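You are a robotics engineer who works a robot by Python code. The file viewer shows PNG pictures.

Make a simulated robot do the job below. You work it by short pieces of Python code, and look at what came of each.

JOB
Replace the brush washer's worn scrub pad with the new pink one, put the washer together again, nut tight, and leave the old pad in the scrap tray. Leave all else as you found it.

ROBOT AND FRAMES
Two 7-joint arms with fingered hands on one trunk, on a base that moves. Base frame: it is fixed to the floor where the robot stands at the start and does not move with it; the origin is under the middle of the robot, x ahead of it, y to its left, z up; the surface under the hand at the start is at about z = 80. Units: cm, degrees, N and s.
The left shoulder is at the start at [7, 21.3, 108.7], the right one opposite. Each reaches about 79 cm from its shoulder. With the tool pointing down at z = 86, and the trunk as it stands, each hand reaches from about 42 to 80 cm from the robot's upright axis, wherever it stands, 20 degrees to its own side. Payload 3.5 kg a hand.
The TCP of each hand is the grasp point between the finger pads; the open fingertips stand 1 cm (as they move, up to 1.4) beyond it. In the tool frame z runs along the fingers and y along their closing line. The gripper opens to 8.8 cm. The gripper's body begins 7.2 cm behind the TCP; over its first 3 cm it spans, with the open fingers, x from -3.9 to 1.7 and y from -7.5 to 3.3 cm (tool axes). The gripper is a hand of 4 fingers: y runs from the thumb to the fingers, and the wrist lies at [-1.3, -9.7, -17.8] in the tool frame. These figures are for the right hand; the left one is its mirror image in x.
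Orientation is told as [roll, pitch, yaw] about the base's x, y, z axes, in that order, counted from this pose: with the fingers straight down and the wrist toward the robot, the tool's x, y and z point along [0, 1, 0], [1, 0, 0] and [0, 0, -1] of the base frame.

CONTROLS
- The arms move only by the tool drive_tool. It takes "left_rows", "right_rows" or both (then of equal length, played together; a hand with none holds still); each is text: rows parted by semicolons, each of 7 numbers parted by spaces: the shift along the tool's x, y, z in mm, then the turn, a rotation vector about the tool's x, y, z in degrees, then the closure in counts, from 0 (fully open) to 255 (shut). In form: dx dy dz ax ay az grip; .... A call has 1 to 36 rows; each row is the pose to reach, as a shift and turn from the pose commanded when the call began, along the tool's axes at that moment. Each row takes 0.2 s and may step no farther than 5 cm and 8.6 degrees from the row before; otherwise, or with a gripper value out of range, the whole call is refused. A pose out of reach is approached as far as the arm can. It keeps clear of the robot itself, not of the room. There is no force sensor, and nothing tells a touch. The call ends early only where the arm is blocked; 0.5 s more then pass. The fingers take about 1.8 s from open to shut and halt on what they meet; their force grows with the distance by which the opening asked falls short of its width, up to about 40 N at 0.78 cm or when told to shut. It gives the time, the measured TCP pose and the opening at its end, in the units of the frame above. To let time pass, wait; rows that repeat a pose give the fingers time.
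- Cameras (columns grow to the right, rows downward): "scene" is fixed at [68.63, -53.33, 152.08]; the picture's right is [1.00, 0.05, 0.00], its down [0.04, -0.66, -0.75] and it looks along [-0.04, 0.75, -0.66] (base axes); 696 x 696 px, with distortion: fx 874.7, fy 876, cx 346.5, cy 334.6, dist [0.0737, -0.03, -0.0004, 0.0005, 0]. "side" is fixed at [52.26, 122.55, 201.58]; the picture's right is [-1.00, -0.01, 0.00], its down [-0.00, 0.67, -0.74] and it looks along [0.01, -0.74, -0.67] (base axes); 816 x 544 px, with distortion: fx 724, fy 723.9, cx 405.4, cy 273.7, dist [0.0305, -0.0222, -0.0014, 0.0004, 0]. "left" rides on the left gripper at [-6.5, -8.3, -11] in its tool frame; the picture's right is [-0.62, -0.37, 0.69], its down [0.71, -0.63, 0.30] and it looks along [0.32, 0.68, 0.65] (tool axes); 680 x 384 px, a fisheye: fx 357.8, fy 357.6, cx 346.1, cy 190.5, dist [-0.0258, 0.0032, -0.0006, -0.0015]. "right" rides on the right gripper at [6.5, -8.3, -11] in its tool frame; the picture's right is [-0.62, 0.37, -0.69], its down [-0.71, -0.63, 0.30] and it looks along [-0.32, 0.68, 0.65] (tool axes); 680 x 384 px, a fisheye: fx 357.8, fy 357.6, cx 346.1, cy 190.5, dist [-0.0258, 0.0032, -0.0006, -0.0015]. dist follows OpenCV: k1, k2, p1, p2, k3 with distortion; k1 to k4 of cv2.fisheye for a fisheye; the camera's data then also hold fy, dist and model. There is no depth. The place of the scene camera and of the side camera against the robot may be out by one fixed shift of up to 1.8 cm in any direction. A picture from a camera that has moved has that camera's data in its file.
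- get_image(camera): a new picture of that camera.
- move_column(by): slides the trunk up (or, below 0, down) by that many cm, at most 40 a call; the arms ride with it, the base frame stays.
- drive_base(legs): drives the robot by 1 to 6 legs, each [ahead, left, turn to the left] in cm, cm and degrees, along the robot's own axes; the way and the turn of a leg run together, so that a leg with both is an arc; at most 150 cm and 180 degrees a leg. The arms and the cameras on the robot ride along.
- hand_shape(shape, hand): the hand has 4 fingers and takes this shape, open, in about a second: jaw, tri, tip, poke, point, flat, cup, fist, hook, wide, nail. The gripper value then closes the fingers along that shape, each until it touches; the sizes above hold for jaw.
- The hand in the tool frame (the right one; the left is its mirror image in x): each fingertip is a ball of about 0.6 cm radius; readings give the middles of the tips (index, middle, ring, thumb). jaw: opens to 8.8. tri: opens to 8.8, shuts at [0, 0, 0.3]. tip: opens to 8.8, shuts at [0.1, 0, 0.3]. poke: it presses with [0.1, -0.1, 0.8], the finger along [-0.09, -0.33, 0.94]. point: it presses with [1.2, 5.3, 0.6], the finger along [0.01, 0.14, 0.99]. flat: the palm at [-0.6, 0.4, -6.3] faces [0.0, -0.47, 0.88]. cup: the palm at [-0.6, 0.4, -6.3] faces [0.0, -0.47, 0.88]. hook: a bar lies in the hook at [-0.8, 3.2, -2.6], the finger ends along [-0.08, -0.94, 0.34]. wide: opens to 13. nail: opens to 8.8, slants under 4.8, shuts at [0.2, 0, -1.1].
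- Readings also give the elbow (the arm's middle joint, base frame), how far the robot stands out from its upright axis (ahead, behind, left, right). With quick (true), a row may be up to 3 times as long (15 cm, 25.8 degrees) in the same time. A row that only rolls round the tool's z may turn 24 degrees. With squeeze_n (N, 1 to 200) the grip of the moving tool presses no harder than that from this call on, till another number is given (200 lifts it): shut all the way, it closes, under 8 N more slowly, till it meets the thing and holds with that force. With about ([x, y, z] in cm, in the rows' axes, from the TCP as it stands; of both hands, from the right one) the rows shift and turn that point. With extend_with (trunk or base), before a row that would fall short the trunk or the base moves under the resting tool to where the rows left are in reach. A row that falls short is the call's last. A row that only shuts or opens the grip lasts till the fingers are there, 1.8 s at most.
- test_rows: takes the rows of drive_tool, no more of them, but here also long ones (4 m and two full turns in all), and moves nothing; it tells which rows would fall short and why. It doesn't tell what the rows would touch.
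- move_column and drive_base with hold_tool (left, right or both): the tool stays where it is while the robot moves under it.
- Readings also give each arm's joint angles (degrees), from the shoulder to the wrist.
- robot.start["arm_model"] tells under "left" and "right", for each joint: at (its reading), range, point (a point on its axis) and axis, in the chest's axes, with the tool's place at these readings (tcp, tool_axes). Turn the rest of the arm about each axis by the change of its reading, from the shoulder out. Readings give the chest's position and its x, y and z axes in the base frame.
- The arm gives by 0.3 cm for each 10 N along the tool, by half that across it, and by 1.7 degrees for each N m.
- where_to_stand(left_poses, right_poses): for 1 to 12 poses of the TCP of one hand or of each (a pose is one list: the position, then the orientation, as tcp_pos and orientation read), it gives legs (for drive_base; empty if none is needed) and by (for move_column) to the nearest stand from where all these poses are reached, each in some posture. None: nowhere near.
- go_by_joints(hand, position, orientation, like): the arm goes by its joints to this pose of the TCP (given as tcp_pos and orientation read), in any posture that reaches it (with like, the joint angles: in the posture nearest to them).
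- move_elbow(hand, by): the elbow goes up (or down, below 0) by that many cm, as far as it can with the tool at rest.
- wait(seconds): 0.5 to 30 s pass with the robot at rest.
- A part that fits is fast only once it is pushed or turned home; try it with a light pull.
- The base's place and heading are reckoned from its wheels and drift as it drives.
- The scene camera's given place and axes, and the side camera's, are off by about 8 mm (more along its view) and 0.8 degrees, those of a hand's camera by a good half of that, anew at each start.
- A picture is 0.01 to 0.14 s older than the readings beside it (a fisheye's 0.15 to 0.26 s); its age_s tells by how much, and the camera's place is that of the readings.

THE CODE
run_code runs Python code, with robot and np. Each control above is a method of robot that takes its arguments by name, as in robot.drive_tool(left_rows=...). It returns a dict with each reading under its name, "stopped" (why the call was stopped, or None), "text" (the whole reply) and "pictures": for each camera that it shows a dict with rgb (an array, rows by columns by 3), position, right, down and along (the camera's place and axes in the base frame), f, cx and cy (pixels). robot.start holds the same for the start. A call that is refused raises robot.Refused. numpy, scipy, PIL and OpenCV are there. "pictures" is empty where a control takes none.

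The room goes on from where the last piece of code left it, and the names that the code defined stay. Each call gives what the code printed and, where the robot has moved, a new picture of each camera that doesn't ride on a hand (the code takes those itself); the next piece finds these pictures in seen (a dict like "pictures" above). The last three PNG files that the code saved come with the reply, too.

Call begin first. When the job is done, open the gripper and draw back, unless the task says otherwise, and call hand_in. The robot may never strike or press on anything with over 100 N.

Request:
begin()

```text
The code runs in /workdir/runs/start0.
t: 0.0
left_tcp_pos: [53.9, 22.74, 115.42]
left_orientation: [-0.1, 0.0, 0.0]
left_finger_gap: 8.74
left_shape: jaw
left_fingertips: [[-0.59, 4.86, 0.23], [0.98, 5.07, 0.28], [2.27, 4.97, 0.01], [-0.06, -5.02, 0.08]]
left_joint angles: [166.9, 18.7, 22.4, 91.8, 36.6, -35.9, -22.5]
left_elbow: [16.07, 29.71, 135.58]
right_tcp_pos: [53.0, -18.8, 111.47]
right_orientation: [0.0, 0.2, 0.0]
right_finger_gap: 8.76
right_shape: jaw
right_fingertips: [[0.51, 4.93, 0.16], [-0.9, 5.01, 0.27], [-2.3, 5.05, 0.0], [-0.05, -5.07, 0.13]]
right_joint angles: [169.9, 7.0, 11.6, 101.9, 15.5, -31.0, -5.3]
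right_elbow: [15.07, -24.11, 137.16]
trunk travel left (down, up): [-65.0, 19.0]
robot x, y, heading: [0.02, 0.02, -0.0]
stands out: [60.2, 26.5, 36.7, 29.9]
chest position: [0.33, -0.12, 108.63]
chest axes: [[1.0, 0.0, -0.0026], [0.0, 1.0, -0.0002], [0.0026, 0.0002, 1.0]]
at 0 s; pictures: scene, side
```

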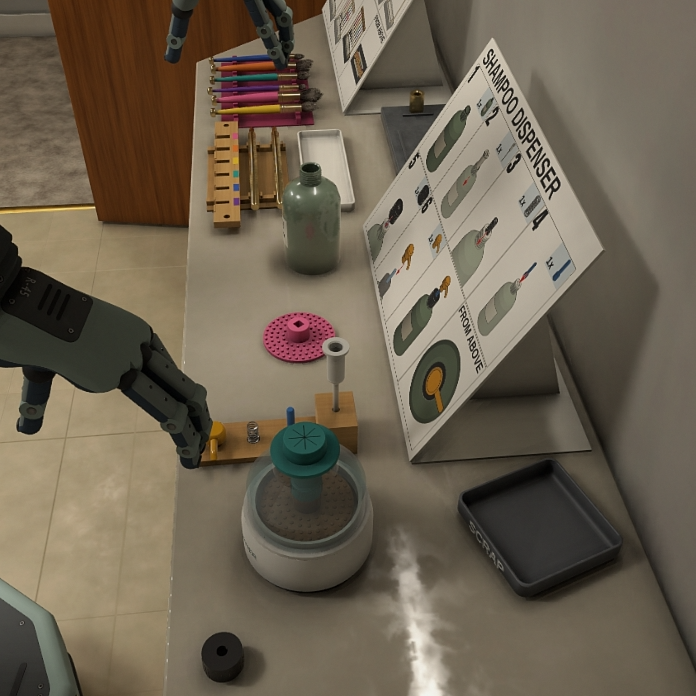

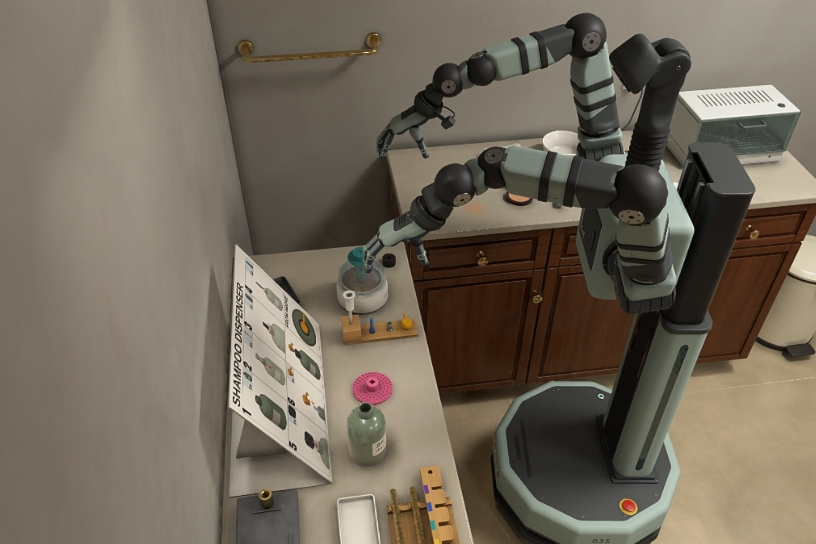

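```python
from PIL import Image
import cv2, os
print(robot.start.keys())
P=robot.start['pictures']
for k,v in P.items():
    print(k,{a:b for a,b in v.items() if a!='rgb'})
def save(rgb,name,box=None,s=1):
    im=Image.fromarray(np.asarray(rgb).astype(np.uint8))
    if box: im=im.crop(box)
    if s!=1: im=im.resize((int(im.width*s),int(im.height*s)),Image.LANCZOS)
    im.save(name)
save(P['scene']['rgb'],'a.png',(180,290,420,696),3)
L=robot.get_image(camera='left'); R=robot.get_image(camera='right')
print(L.keys(), L['text'])
save(np.vstack([L['pictures']['left']['rgb'],R['pictures']['right']['rgb']]),'b.png',None,1.5)
save(P['side']['rgb'],'c.png',(300,220,460,420),5)
print(robot.start['arm_model'])
```

```text
dict_keys(['stopped', 'text', 't', 'left_tcp_pos', 'left_orientation', 'left_finger_gap', 'left_shape', 'left_fingertips', 'left_joint angles', 'left_elbow', 'right_tcp_pos', 'right_orientation', 'right_finger_gap', 'right_shape', 'right_fingertips', 'right_joint angles', 'right_elbow', 'trunk travel left (down, up)', 'robot x, y, heading', 'stands out', 'chest position', 'chest axes', 'pictures', 'arm_model'])
scene {'position': array([ 68.63, -53.33, 152.08]), 'right': array([0.9985, 0.0543, 0.    ]), 'down': array([ 0.036 , -0.6624, -0.7483]), 'along': array([-0.0407,  0.7472, -0.6634]), 'f': 874.7, 'cx': 346.5, 'cy': 334.6, 'fy': 876.0, 'dist': array([ 0.0737, -0.03  , -0.0004,  0.0005,  0.    ]), 'model': 'radial', 'age_s': 0.044}
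right {'position': array([ 44.72, -12.27, 122.62]), 'right': array([ 0.3679, -0.6205,  0.6925]), 'down': array([-0.6313, -0.7134, -0.3039]), 'along': array([ 0.6827, -0.3255, -0.6543]), 'f': 357.8, 'cx': 346.1, 'cy': 190.5, 'fy': 357.6, 'dist': array([-0.0258,  0.0032, -0.0006, -0.0015]), 'model': 'fisheye', 'age_s': 0.2}
left {'position': array([ 45.58,  16.25, 126.52]), 'right': array([-0.3688, -0.6192, -0.6931]), 'down': array([-0.6311,  0.7144, -0.3024]), 'along': array([ 0.6824,  0.3259, -0.6543]), 'f': 357.8, 'cx': 346.1, 'cy': 190.5, 'fy': 357.6, 'dist': array([-0.0258,  0.0032, -0.0006, -0.0015]), 'model': 'fisheye', 'age_s': 0.23}
side {'position': array([ 52.26, 122.55, 201.58]), 'right': array([-1.    , -0.0073,  0.    ]), 'down': array([-0.0049,  0.6679, -0.7442]), 'along': array([ 0.0055, -0.7442, -0.6679]), 'f': 724.0, 'cx': 405.4, 'cy': 273.7, 'fy': 723.9, 'dist': array([ 0.0305, -0.0222, -0.0014,  0.0004,  0.    ]), 'model': 'radial', 'age_s': 0.034}
dict_keys(['stopped', 'text', 'taken', 'pictures']) taken
{'left': {'at': [166.87, 18.74, 22.43, 91.77, 36.62, -35.89, -22.5], 'range': [[-66.0, 170.0], [-23.0, 147.0], [-147.0, 147.0], [2.0, 144.0], [-84.0, 84.0], [-115.0, 115.0], [-172.0, 172.0]], 'point': [[6.72, 14.51, 0.04], [6.72, 21.26, 0.04], [8.6, 24.11, 8.21], [15.68, 29.69, 27.02], [36.79, 22.37, 27.09], [43.45, 23.99, 24.8], [46.78, 23.99, 20.42]], 'axis': [[0.0, -1.0, -0.0002], [-0.9745, -0.0001, 0.2246], [-0.2127, -0.3211, -0.9228], [0.3051, 0.8754, -0.3749], [0.2413, 0.3098, 0.9197], [0.3046, -0.924, 0.2313], [-0.6051, -0.0002, 0.7962]], 'slides': [False, False, False, False, False, False, False], 'tcp': [53.21, 22.73, 7.05], 'tool_axes': [[0.0, 1.0, 0.0002], [1.0, 0.0, 0.0041], [0.0041, 0.0002, -1.0]]}, 'right': {'at': [169.85, 7.04, 11.55, 101.88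, 15.47, -30.99, -5.3], 'range': [[-66.0, 170.0], [-23.0, 147.0], [-147.0, 147.0], [2.0, 144.0], [-84.0, 84.0], [-115.0, 115.0], [-172.0, 172.0]], 'point': [[6.72, -14.57, 0.03], [6.72, -21.32, 0.03], [8.24, -22.4, 8.68], [14.6, -24.37, 28.45], [35.9, -19.72, 23.51], [42.6, -20.07, 20.81], [45.93, -20.07, 16.43]], 'axis': [[0.0, -1.0, -0.0002], [0.9848, 0.0, -0.1736], [0.1723, -0.1229, 0.9774], [-0.1763, 0.9723, 0.1533], [-0.3681, 0.0793, -0.9264], [-0.0736, -0.9957, -0.056], [0.6051, 0.0001, -0.7961]], 'slides': [False, False, False, False, False, False, False], 'tcp': [52.36, -18.81, 3.07], 'tool_axes': [[0.0001, 1.0, 0.0001], [1.0, -0.0001, 0.0041], [0.0041, 0.0001, -1.0]]}}
at 0 s; pictures: a.png, b.png, c.png
```

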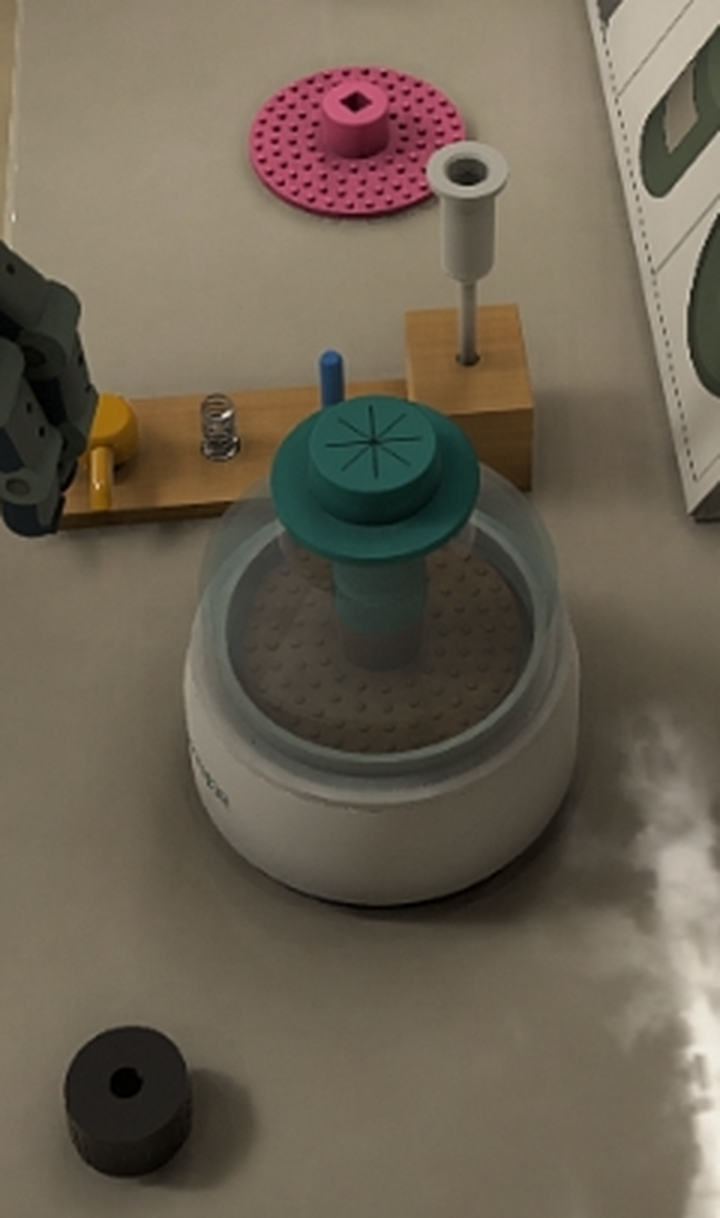

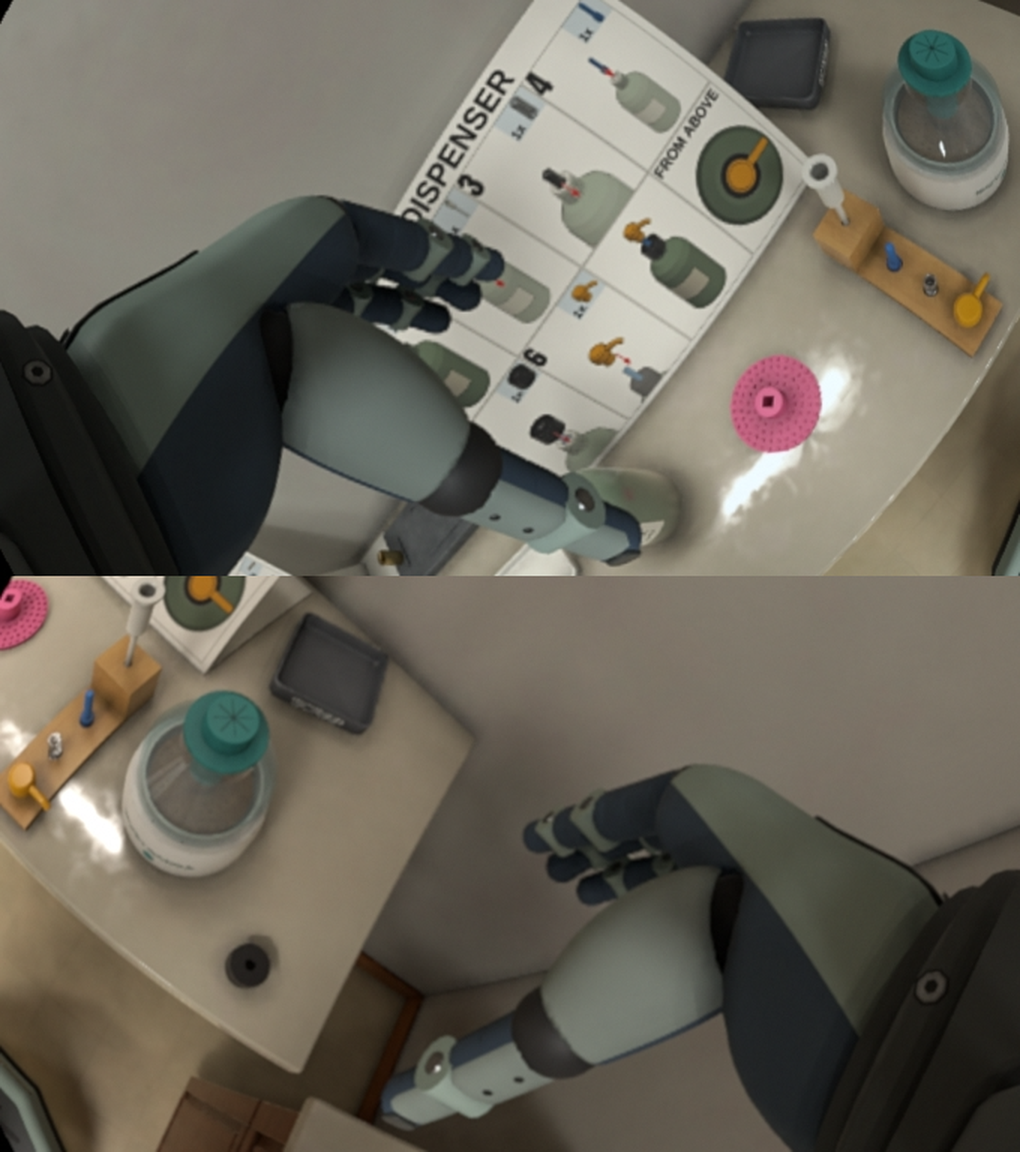

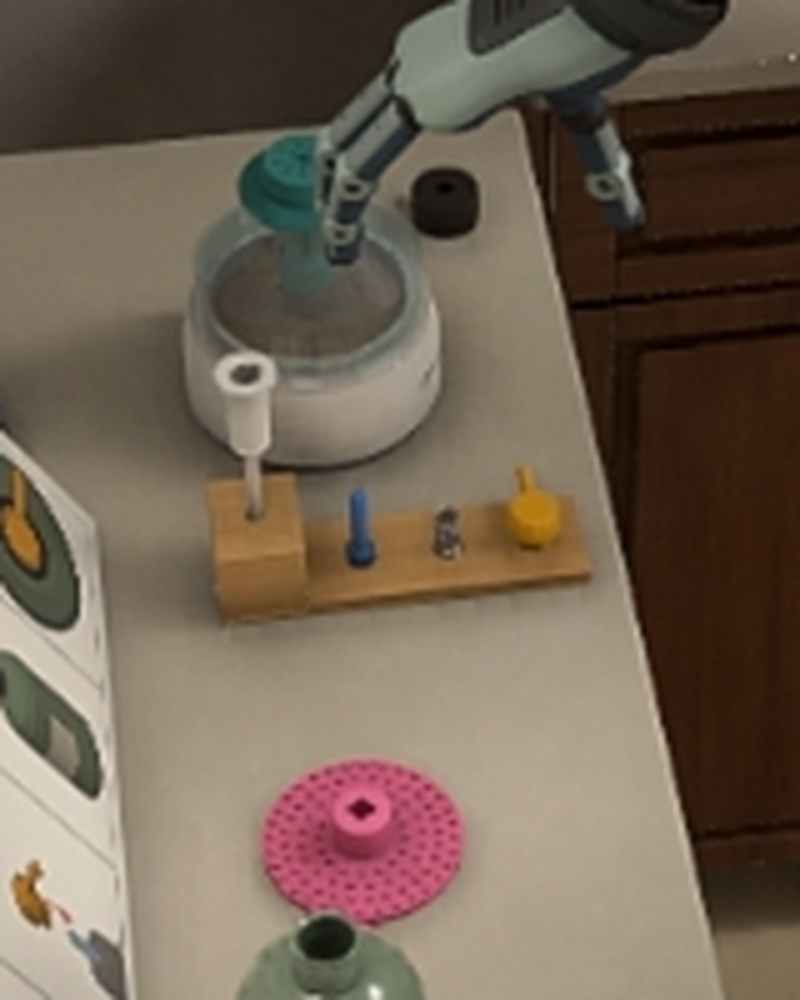

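```python
from scipy.spatial.transform import Rotation as Rot
from scipy.optimize import least_squares
np.set_printoptions(precision=2,suppress=True)
R0=np.array([[0,1,0],[1,0,0],[0,0,-1.]]).T
def o2R(o): return Rot.from_euler('xyz',o,degrees=True).as_matrix()@R0
def R2o(R): return Rot.from_matrix(R@R0.T).as_euler('xyz',degrees=True)
def camR(c):
    M=np.array([c['right'],c['down'],c['along']],float)
    u,s,vt=np.linalg.svd(M); return u@vt
def Kmat(c): return np.array([[c['f'],0,c['cx']],[0,c['fy'],c['cy']],[0,0,1.]])
def proj(c,X):
    X=np.atleast_2d(np.asarray(X,float)); Y=(X-c['position'])@camR(c).T
    if c['model']=='fisheye':
        r=np.hypot(Y[:,0],Y[:,1]); th=np.arctan2(r,Y[:,2]); k=c['dist']
        td=th*(1+k[0]*th**2+k[1]*th**4+k[2]*th**6+k[3]*th**8)
        s=td/np.maximum(r,1e-9)
        return np.c_[c['f']*Y[:,0]*s+c['cx'],c['fy']*Y[:,1]*s+c['cy']]
    p,_=cv2.projectPoints(Y.reshape(-1,1,3),np.zeros(3),np.zeros(3),Kmat(c),np.array(c['dist'],float))
    return p.reshape(-1,2)
def ray(c,uv):
    uv=np.array(uv,float).reshape(1,1,2)
    if c['model']=='fisheye':
        x=(uv[0,0,0]-c['cx'])/c['f']; y=(uv[0,0,1]-c['cy'])/c['fy']; td=np.hypot(x,y); th=td; k=c['dist']
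        for i in range(20): th=td/(1+k[0]*th**2+k[1]*th**4+k[2]*th**6+k[3]*th**8)
        d=np.array([x/td*np.sin(th),y/td*np.sin(th),np.cos(th)])
    else:
        p=cv2.undistortPoints(uv,Kmat(c),np.array(c['dist'],float))[0,0]; d=np.array([p[0],p[1],1.])
    d=camR(c).T@d; return d/np.linalg.norm(d)
def onz(c,uv,z):
    d=ray(c,uv); return c['position']+d*(z-c['position'][2])/d[2]
def tri(obs):
    A=np.zeros((3,3));b=np.zeros(3)
    for c,uv in obs:
        d=ray(c,uv);M=np.eye(3)-np.outer(d,d);A+=M;b+=M@c['position']
    X=np.linalg.solve(A,b)
    return X,np.array([np.linalg.norm(np.cross(X-c['position'],ray(c,uv))) for c,uv in obs])
S0=P['scene'];D0=P['side'];L0=L['pictures']['left'];Rr0=R['pictures']['right']
def sc(x,y): return (180+x/3-.33,290+y/3-.33)
def sd(x,y): return (300+x/5-.4,220+y/5-.4)
def lf(x,y): return (x/1.5-.17,y/1.5-.17)
def rt(x,y): return (x/1.5-.17,(y-576)/1.5-.17)
print('cap',tri([(S0,sc(374,441)),(L0,lf(932,48)),(Rr0,rt(233,717))]))
print('cap LR',tri([(L0,lf(932,48)),(Rr0,rt(233,717))]))
print('pink',tri([(S0,sc(355,101)),(D0,sd(362,808)),(L0,lf(768,401)),(Rr0,rt(10,598))]))
print('pink LR',tri([(L0,lf(768,401)),(Rr0,rt(10,598))]))
print('pump',tri([(S0,sc(467,170)),(D0,sd(246,373)),(L0,lf(820,171)),(Rr0,rt(147,591))]))
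print('black',tri([(S0,sc(126,1082)),(D0,sd(445,188)),(Rr0,rt(250,965))]))
for nm,uv in dict(tr1=(459,495),tr2=(552,461),tr3=(622,546),tr4=(527,589)).items(): print(nm,onz(S0,uv,82.5))
for uv in [(197,62),(168,690),(411,461),(592,450),(363,232),(690,690),(241,520),(373,520),(307,591),(262,337),(336,337),(197,466),(357,452)]: print(uv,onz(S0,uv,80))
```

```text
cap (array([62.38, -4.19, 96.16]), array([0.45, 0.26, 0.58]))
cap LR (array([62.88, -4.52, 95.19]), array([0.01, 0.01]))
pink (array([59.49, 23.85, 83.36]), array([1.53, 0.8 , 0.51, 1.06]))
pink LR (array([59.92, 23.53, 82.26]), array([0.25, 0.25]))
pump (array([64.71,  8.7 , 94.08]), array([1.17, 0.83, 0.41, 0.82]))
black (array([ 56.83, -16.38,  83.04]), array([0.78, 0.81, 0.54]))
tr1 [76.79  1.75 82.5 ]
tr2 [86.48  6.68 82.5 ]
tr3 [91.68 -3.26 82.5 ]
tr4 [82.4 -8.4 82.5]
(197, 62) [ 31.8  103.69  80.  ]
(168, 690) [ 51.61 -18.09  80.  ]
(411, 461) [72.18  7.97 80.  ]
(592, 450) [91.57 10.64 80.  ]
(363, 232) [65.37 50.03 80.  ]
(690, 690) [ 95.48 -15.5   80.  ]
(241, 520) [55.19 -0.57 80.  ]
(373, 520) [68.37  0.13 80.  ]
(307, 591) [62.49 -8.18 80.  ]
(262, 337) [53.79 26.84 80.  ]
(336, 337) [62.94 27.34 80.  ]
(197, 466) [49.53  6.07 80.  ]
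(357, 452) [66.38  8.9  80.  ]
at 0 s; pictures: none, as the robot has not moved
```

```python
ST=dict(robot.start)
CMD={h:(np.array(ST[h+'_tcp_pos'],float),o2R(ST[h+'_orientation'])) for h in ('left','right')}
GR={'left':0,'right':0}
def upd(r):
    for k,v in r.items():
        if k not in('pictures',): ST[k]=v
def meas(h): return np.array(ST[h+'_tcp_pos'],float),o2R(ST[h+'_orientation'])
def sync(h): CMD[h]=meas(h)
def rowstr(h,poses):
    p0,Rc=CMD[h];out=[]
    for p,Rr,g in poses:
        d=Rc.T@(np.array(p)-p0)*10; a=Rot.from_matrix(Rc.T@Rr).as_rotvec(degrees=True)
        out.append('%.2f %.2f %.2f %.3f %.3f %.3f %d'%(*d,*a,g))
    return '; '.join(out)
def interp(a,b,g,step=2.5,astep=7):
    p0,Ra=a;p1,Rb=b;p1=np.array(p1,float)
    rv=Rot.from_matrix(Ra.T@Rb).as_rotvec()
    n=int(max(1,np.ceil(np.linalg.norm(p1-p0)/step-1e-6),np.ceil(np.degrees(np.linalg.norm(rv))/astep-1e-6)))
    return [(p0+(p1-p0)*i/n,Ra@Rot.from_rotvec(rv*i/n).as_matrix(),g) for i in range(1,n+1)]
def status(h):
    p,Rm=meas(h);pc,Rc=CMD[h]
    print(h,'t',ST['t'],'pos',p,'ori',ST[h+'_orientation'],'gap',ST[h+'_finger_gap'],'err',p-pc,'%.1f'%np.degrees(Rot.from_matrix(Rc.T@Rm).magnitude()),'J',ST[h+'_joint angles'],'stop',ST['stopped'])
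def play(h,poses,quiet=False,**kw):
    r=None
    for i in range(0,len(poses),36):
        ch=poses[i:i+36]
        r=robot.drive_tool(**{h+'_rows':rowstr(h,ch)},**kw); upd(r)
        CMD[h]=(np.array(ch[-1][0],float),ch[-1][1]);GR[h]=ch[-1][2]
        if r['stopped']:
            print('STOPPED',r['stopped']);print(r['text'][:600]); sync(h); break
    if not quiet: status(h)
    return r
def toR(o): 
    o=np.array(o,float); return o if o.shape==(3,3) else o2R(o)
def go(h,p=None,o=None,g=None,step=2.5,astep=7,**kw):
    p=CMD[h][0] if p is None else np.array(p,float); Rr=CMD[h][1] if o is None else toR(o); g=GR[h] if g is None else g
    return play(h,interp(CMD[h],(p,Rr),g,step,astep),**kw)
def test(h,wps):
    poses=[];cur=CMD[h]
    for p,o in wps:
        poses.append((np.array(p,float),toR(o),GR[h]))
    r=robot.test_rows(**{h+'_rows':rowstr(h,poses)}); print(r['text']); return r
PICS=[]
def pic(cam):
    r=robot.get_image(camera=cam); c=dict(r['pictures'][cam]); c['cam']=cam
    if cam in('left','right'): c['tcp']=meas(cam); c['tips']=ST[cam+'_fingertips']
    c['id']=len(PICS); PICS.append(c); return c
test('right',[((57,-14,103),(0,0,0))])
go('right',(57,-14,103),(0,0,0))
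robot.wait(seconds=0.5)
c=pic('right'); save(c['rgb'],'a.png',None,2); print(c['id'],c['position'])
```

```text
every row is in reach
right fingertips at the last pose, as now bent (base frame): [[61.8, -13.5, 102.9], [61.9, -14.9, 102.8], [61.9, -16.3, 103.1], [51.9, -14.0, 102.9]]
right t 2.1 pos [ 57.04 -13.97 103.02] ori [-0.1, -0.2, 0.1] gap 8.76 err [0.04 0.03 0.02] 0.2 J [156.0, 1.6, 15.5, 100.1, 15.2, -18.9, 1.1] stop None
0 [ 48.58  -7.56 114.17]
at 3 s; pictures: scene, side, a.png
```

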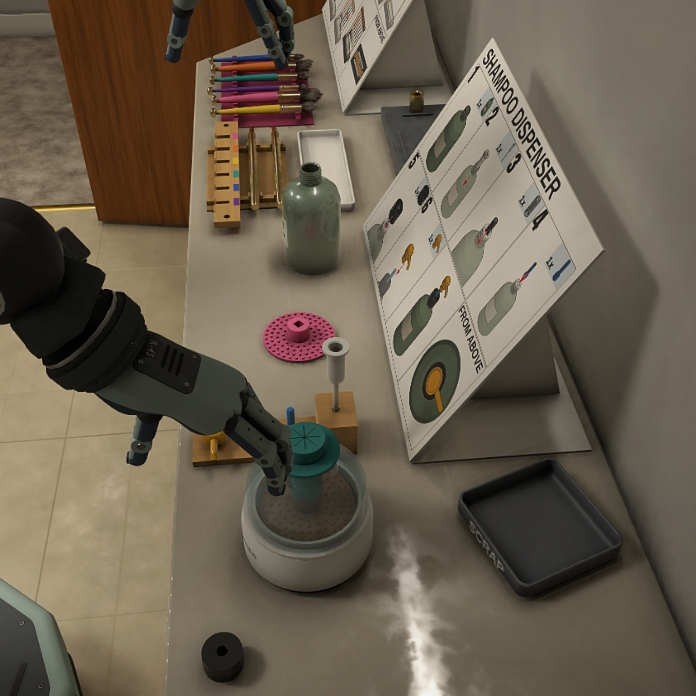

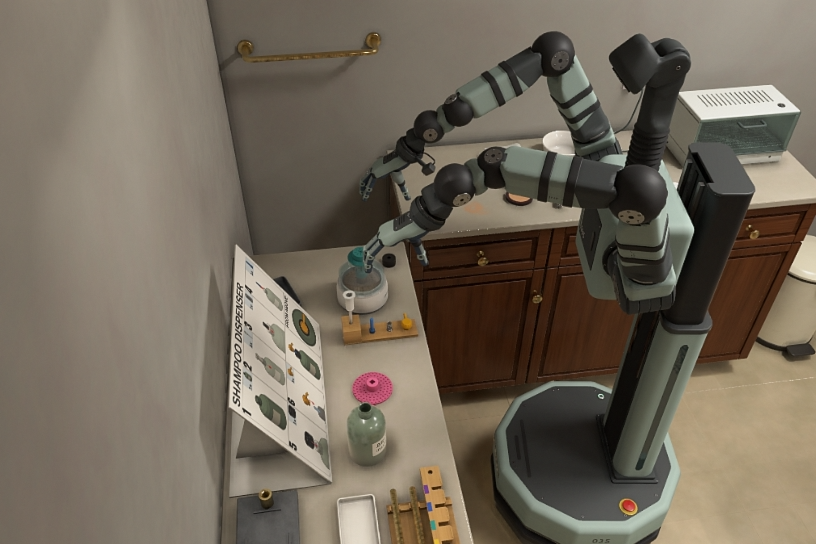

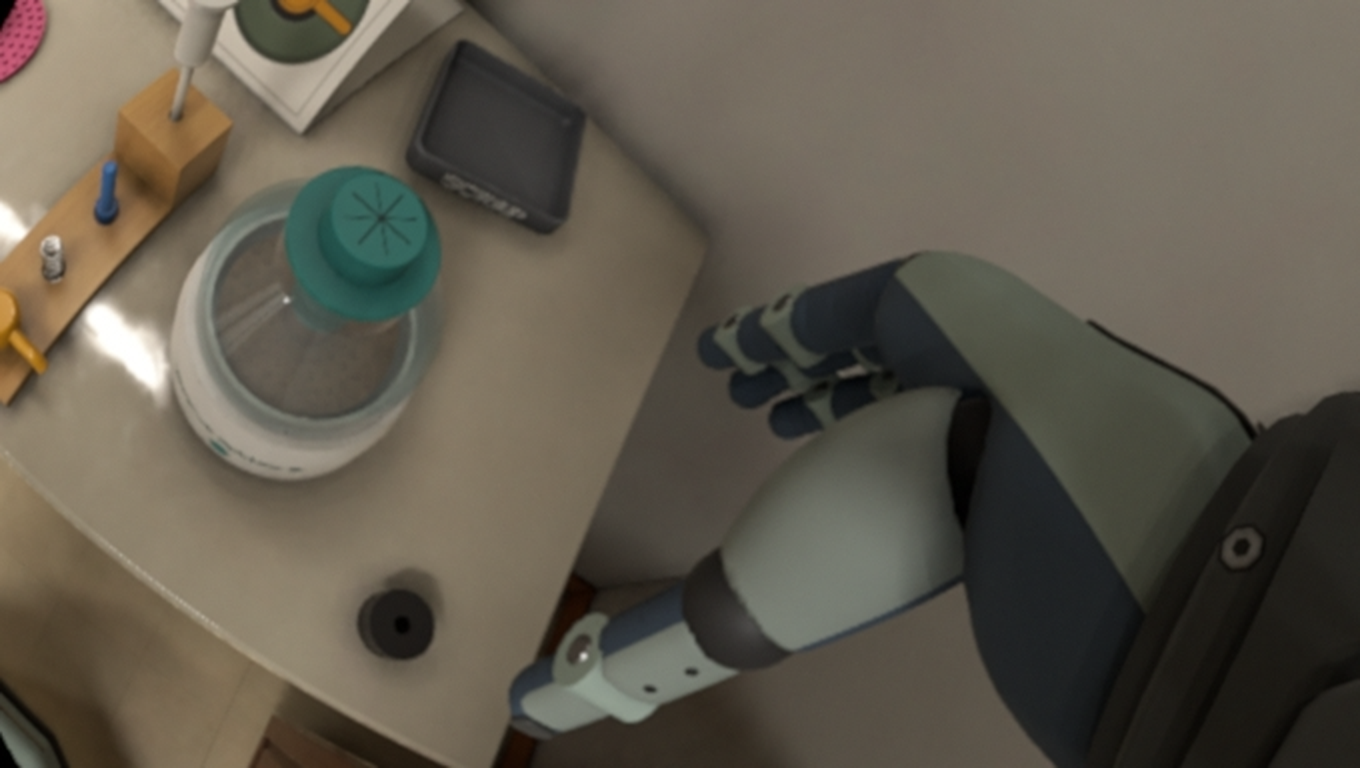

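```python
S1=seen['scene']
go('right',(52,-14,94),(0,0,0)); robot.wait(seconds=0.5)
c1=pic('right'); save(c1['rgb'],'a.png',None,2)
test('right',[((50,-14,90),(0,-25,5))])
go('right',(50,-14,90),(0,-25,5)); robot.wait(seconds=0.5)
c2=pic('right'); save(c2['rgb'],'b.png',None,2)
print(c1['position'],c2['position'])
```

```text
right t 4.0 pos [ 51.94 -13.88  94.18] ori [-0.1, -0.2, 0.1] gap 8.76 err [-0.06  0.12  0.18] 0.2 J [152.6, 1.3, 16.1, 117.2, 15.2, 1.0, 6.0] stop None
every row is in reach
right fingertips at the last pose, as now bent (base frame): [[54.4, -13.1, 91.9], [54.6, -14.5, 91.9], [54.6, -15.9, 92.2], [45.4, -14.4, 87.8]]
right t 5.7 pos [ 49.98 -13.92  90.05] ori [0.0, -24.9, 5.2] gap 8.75 err [-0.02  0.08  0.05] 0.2 J [143.2, -1.7, 14.0, 135.4, 16.1, 53.4, 10.1] stop None
[ 43.65  -7.47 105.27] [37.3  -8.59 96.86]
at 6 s; pictures: scene, side, a.png, b.png
```

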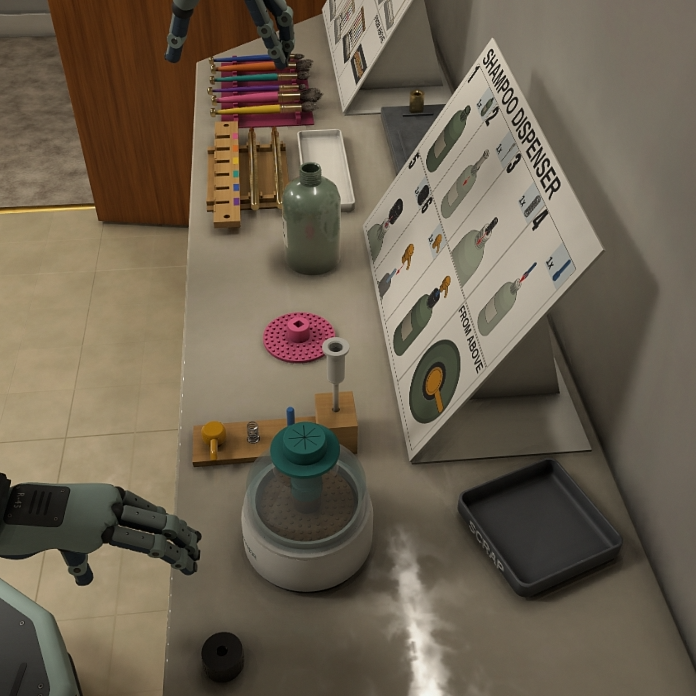

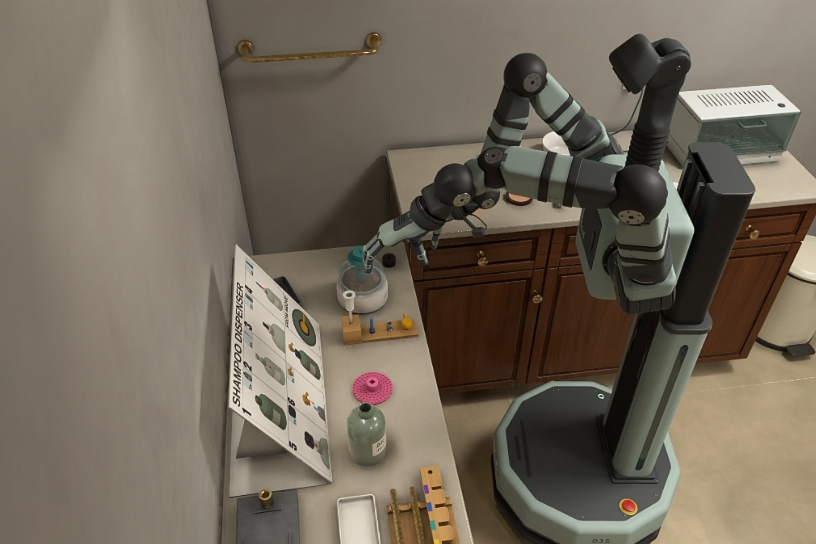

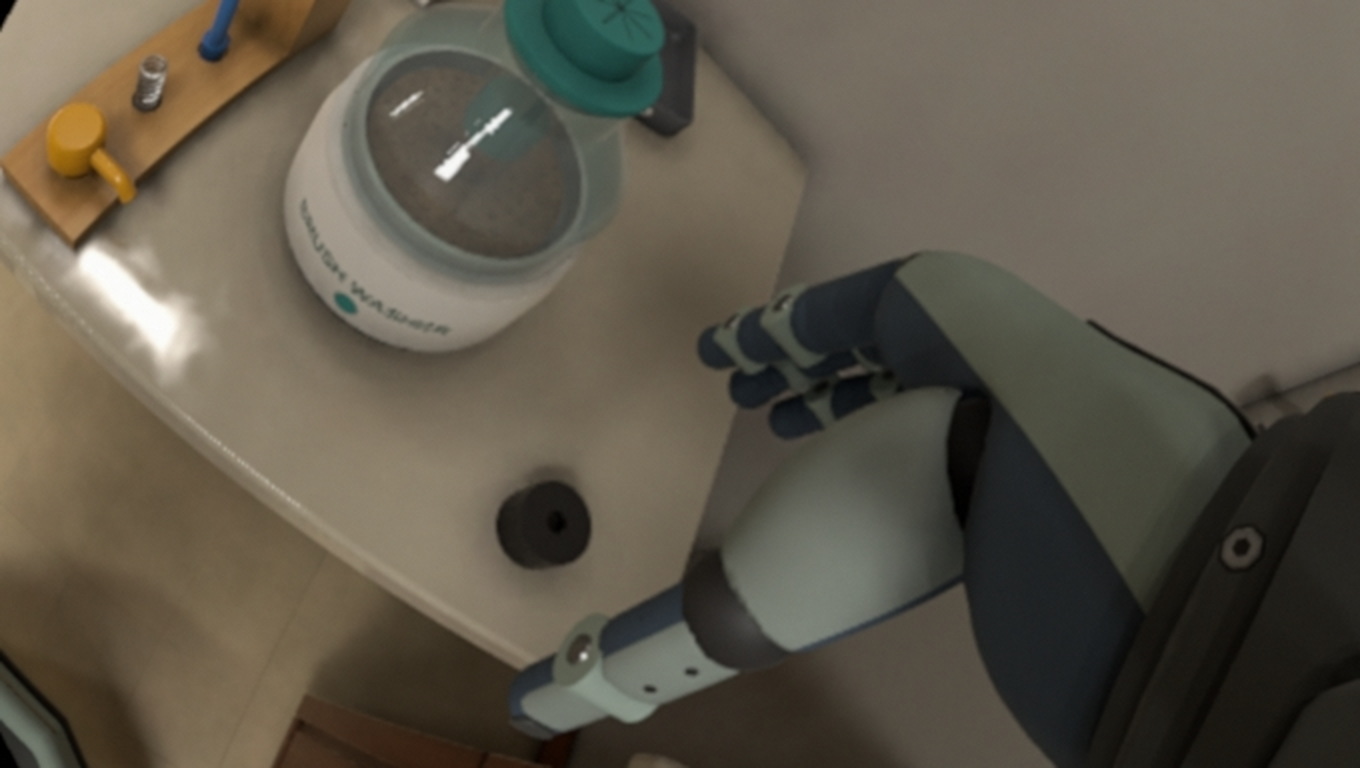

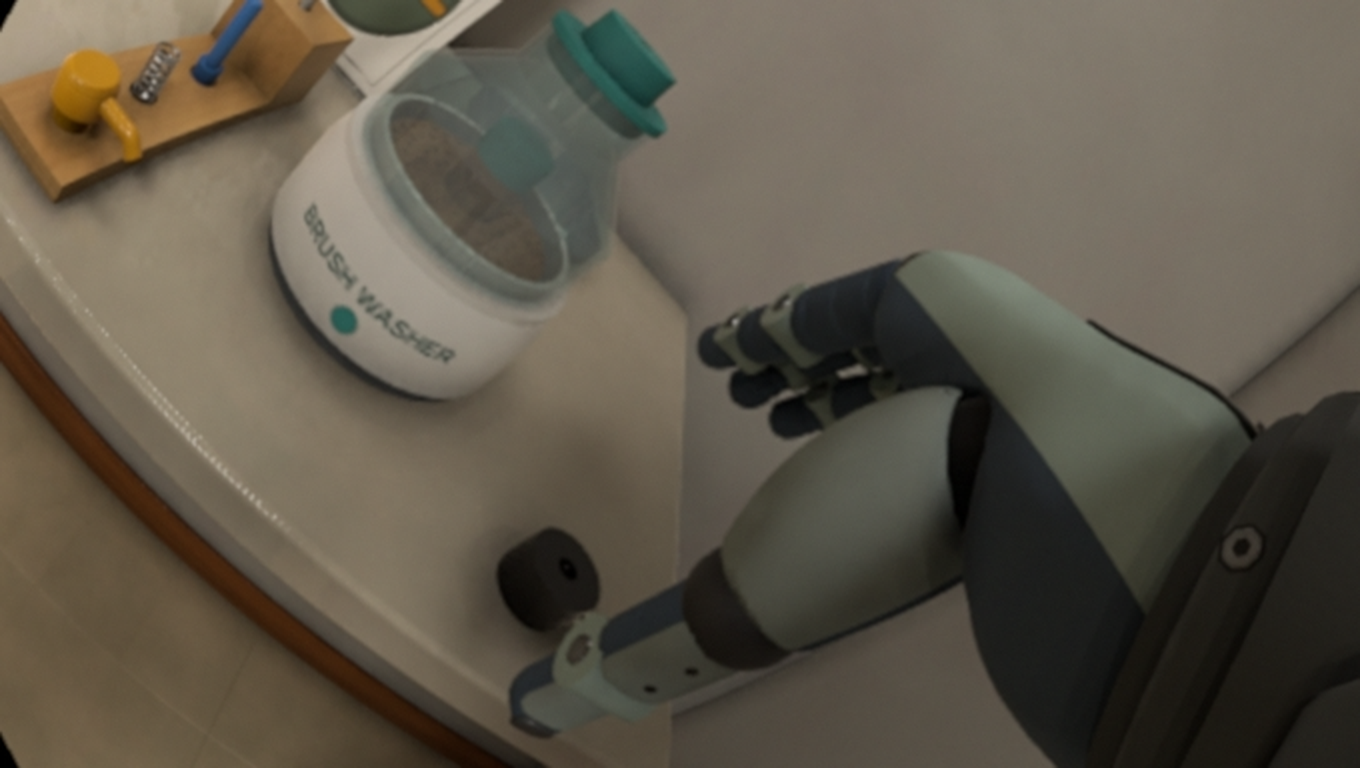

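```python
go('right',(52,-14,104),(0,0,0))
for y in (-90,-60,-30,30,60,90,120,150):
    print(y,end=' '); test('right',[((62.5,-4.5,104),(0,0,0)),((62.5,-4.5,91),(0,0,0)),((62.5,-4.5,91),(0,0,y/2)),((62.5,-4.5,91),(0,0,y))])
```

```text
right t 7.9 pos [ 52.01 -13.98 104.08] ori [-0.1, -0.1, -0.1] gap 8.75 err [0.01 0.02 0.08] 0.2 J [165.0, 2.8, 16.8, 111.2, 15.7, -17.6, 3.6] stop None
-90 right hand would fall short: row 4 (row 4: joint 2 at its end (1 is at the shoulder); short by 0.0 cm and 46.0 degrees; no clear posture reaches the last pose from here; it does with the base 14.1 cm ahead and 14.1 to the left; it does with the tool turned by [21.0, -21.0, 0.0] degrees about the base axes; with extend_with the robot looks for a place from which the rows are in reach)
right fingertips at the last pose, as now bent (base frame): [[62.9, -9.4, 90.9], [61.5, -9.5, 90.8], [60.1, -9.5, 91.1], [62.4, 0.5, 91.0]]
-60 right hand would fall short: row 4 (row 4: joint 2 at its end (1 is at the shoulder); short by 0.0 cm and 16.0 degrees; another posture of the arm reaches the last pose; with extend_with the robot looks for a place from which the rows are in reach)
right fingertips at the last pose, as now bent (base frame): [[65.3, -8.5, 90.9], [64.1, -9.3, 90.8], [62.9, -10.0, 91.1], [59.9, -0.1, 91.0]]
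-30 every row is in reach
right fingertips at the last pose, as now bent (base frame): [[66.9, -6.5, 90.9], [66.3, -7.8, 90.8], [65.6, -9.0, 91.1], [58.1, -2.0, 91.0]]
30 every row is in reach
right fingertips at the last pose, as now bent (base frame): [[66.4, -1.6, 90.9], [67.2, -2.8, 90.8], [67.9, -4.0, 91.1], [58.1, -7.0, 91.0]]
60 every row is in reach
right fingertips at the last pose, as now bent (base frame): [[64.4, 0.0, 90.9], [65.7, -0.6, 90.8], [66.9, -1.3, 91.1], [59.9, -8.8, 91.0]]
90 every row is in reach
right fingertips at the last pose, as now bent (base frame): [[61.9, 0.4, 90.9], [63.3, 0.5, 90.8], [64.7, 0.5, 91.1], [62.4, -9.5, 91.0]]
120 right hand would fall short: row 4 (row 4: the arm is stretched; short by 0.1 cm and 16.0 degrees; no clear posture reaches the last pose from here; it does with the base 10.0 cm ahead and 0.0 to the left; it does with the tool turned by [15.0, -26.0, 0.0] degrees about the base axes; with extend_with the robot looks for a place from which the rows are in reach)
right fingertips at the last pose, as now bent (base frame): [[59.5, -0.5, 90.9], [60.7, 0.3, 90.8], [61.9, 1.0, 91.1], [64.9, -8.8, 91.0]]
150 right hand would fall short: row 4 (row 4: the arm is stretched; short by 0.1 cm and 47.0 degrees; no clear posture reaches the last pose from here; it does with the base 20.0 cm ahead and 0.0 to the left; with extend_with the robot looks for a place from which the rows are in reach)
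right fingertips at the last pose, as now bent (base frame): [[57.9, -2.5, 90.9], [58.5, -1.2, 90.8], [59.2, 0.0, 91.1], [66.7, -7.0, 91.0]]
at 8 s; pictures: scene, side
```

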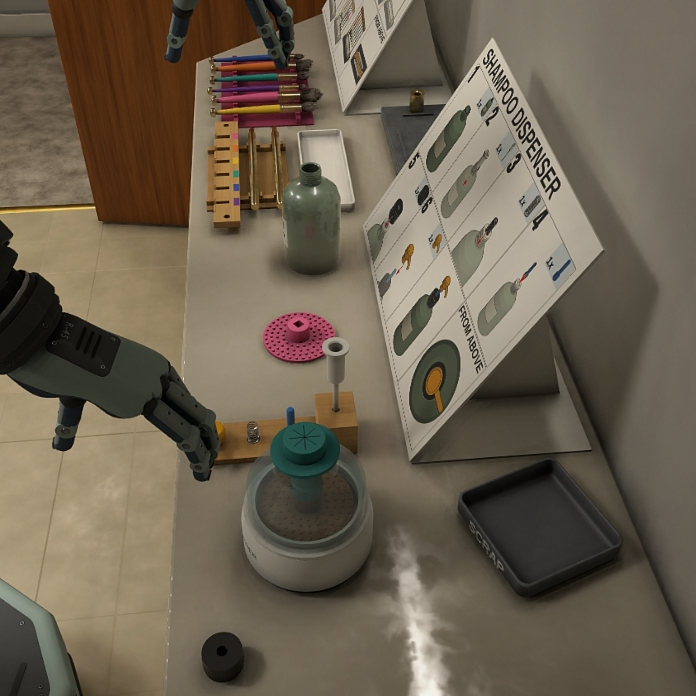

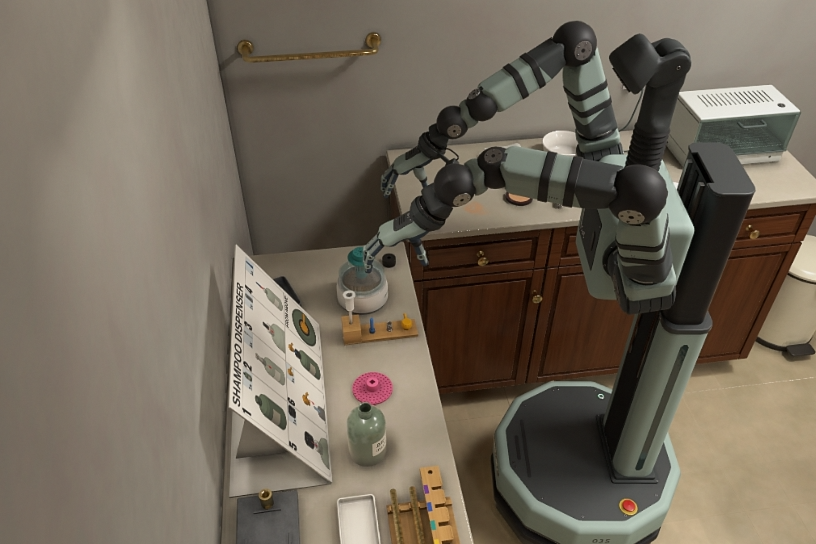

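```python
def look(cam='right',w=0.5):
    upd(robot.wait(seconds=w)); return pic(cam)
go('right',(62.5,-4.5,101),(0,0,-25)); c3=look(); S3=pic('scene');D3=pic('side')
go('right',(62.5,-4.5,101),(0,0,35)); c4=look(); S4=pic('scene');D4=pic('side')
go('right',(62.5,-4.5,101),(0,0,85)); c5=look(); S5=pic('scene');D5=pic('side')
for n,c in zip('abc',(c3,c4,c5)): save(c['rgb'],n+'.png',None,2)
```

```text
right t 10.3 pos [ 62.45  -4.33 101.2 ] ori [0.1, -0.1, -25.0] gap 8.75 err [-0.05  0.17  0.2 ] 0.1 J [131.7, -12.5, 39.3, 61.3, 60.2, -26.2, 5.9] stop None
right t 13.6 pos [ 62.4   -4.35 101.1 ] ori [-0.2, -0.1, 35.0] gap 8.75 err [-0.1   0.15  0.1 ] 0.2 J [132.6, 9.6, 40.4, 74.9, 23.9, -27.1, -41.0] stop None
right t 16.2 pos [ 62.42  -4.48 101.09] ori [-0.2, 0.3, 85.2] gap 8.75 err [-0.08  0.02  0.09] 0.4 J [118.2, 6.2, 36.7, 44.0, -1.3, -69.0, -73.3] stop None
at 17 s; pictures: scene, side, a.png, b.png, c.png
```

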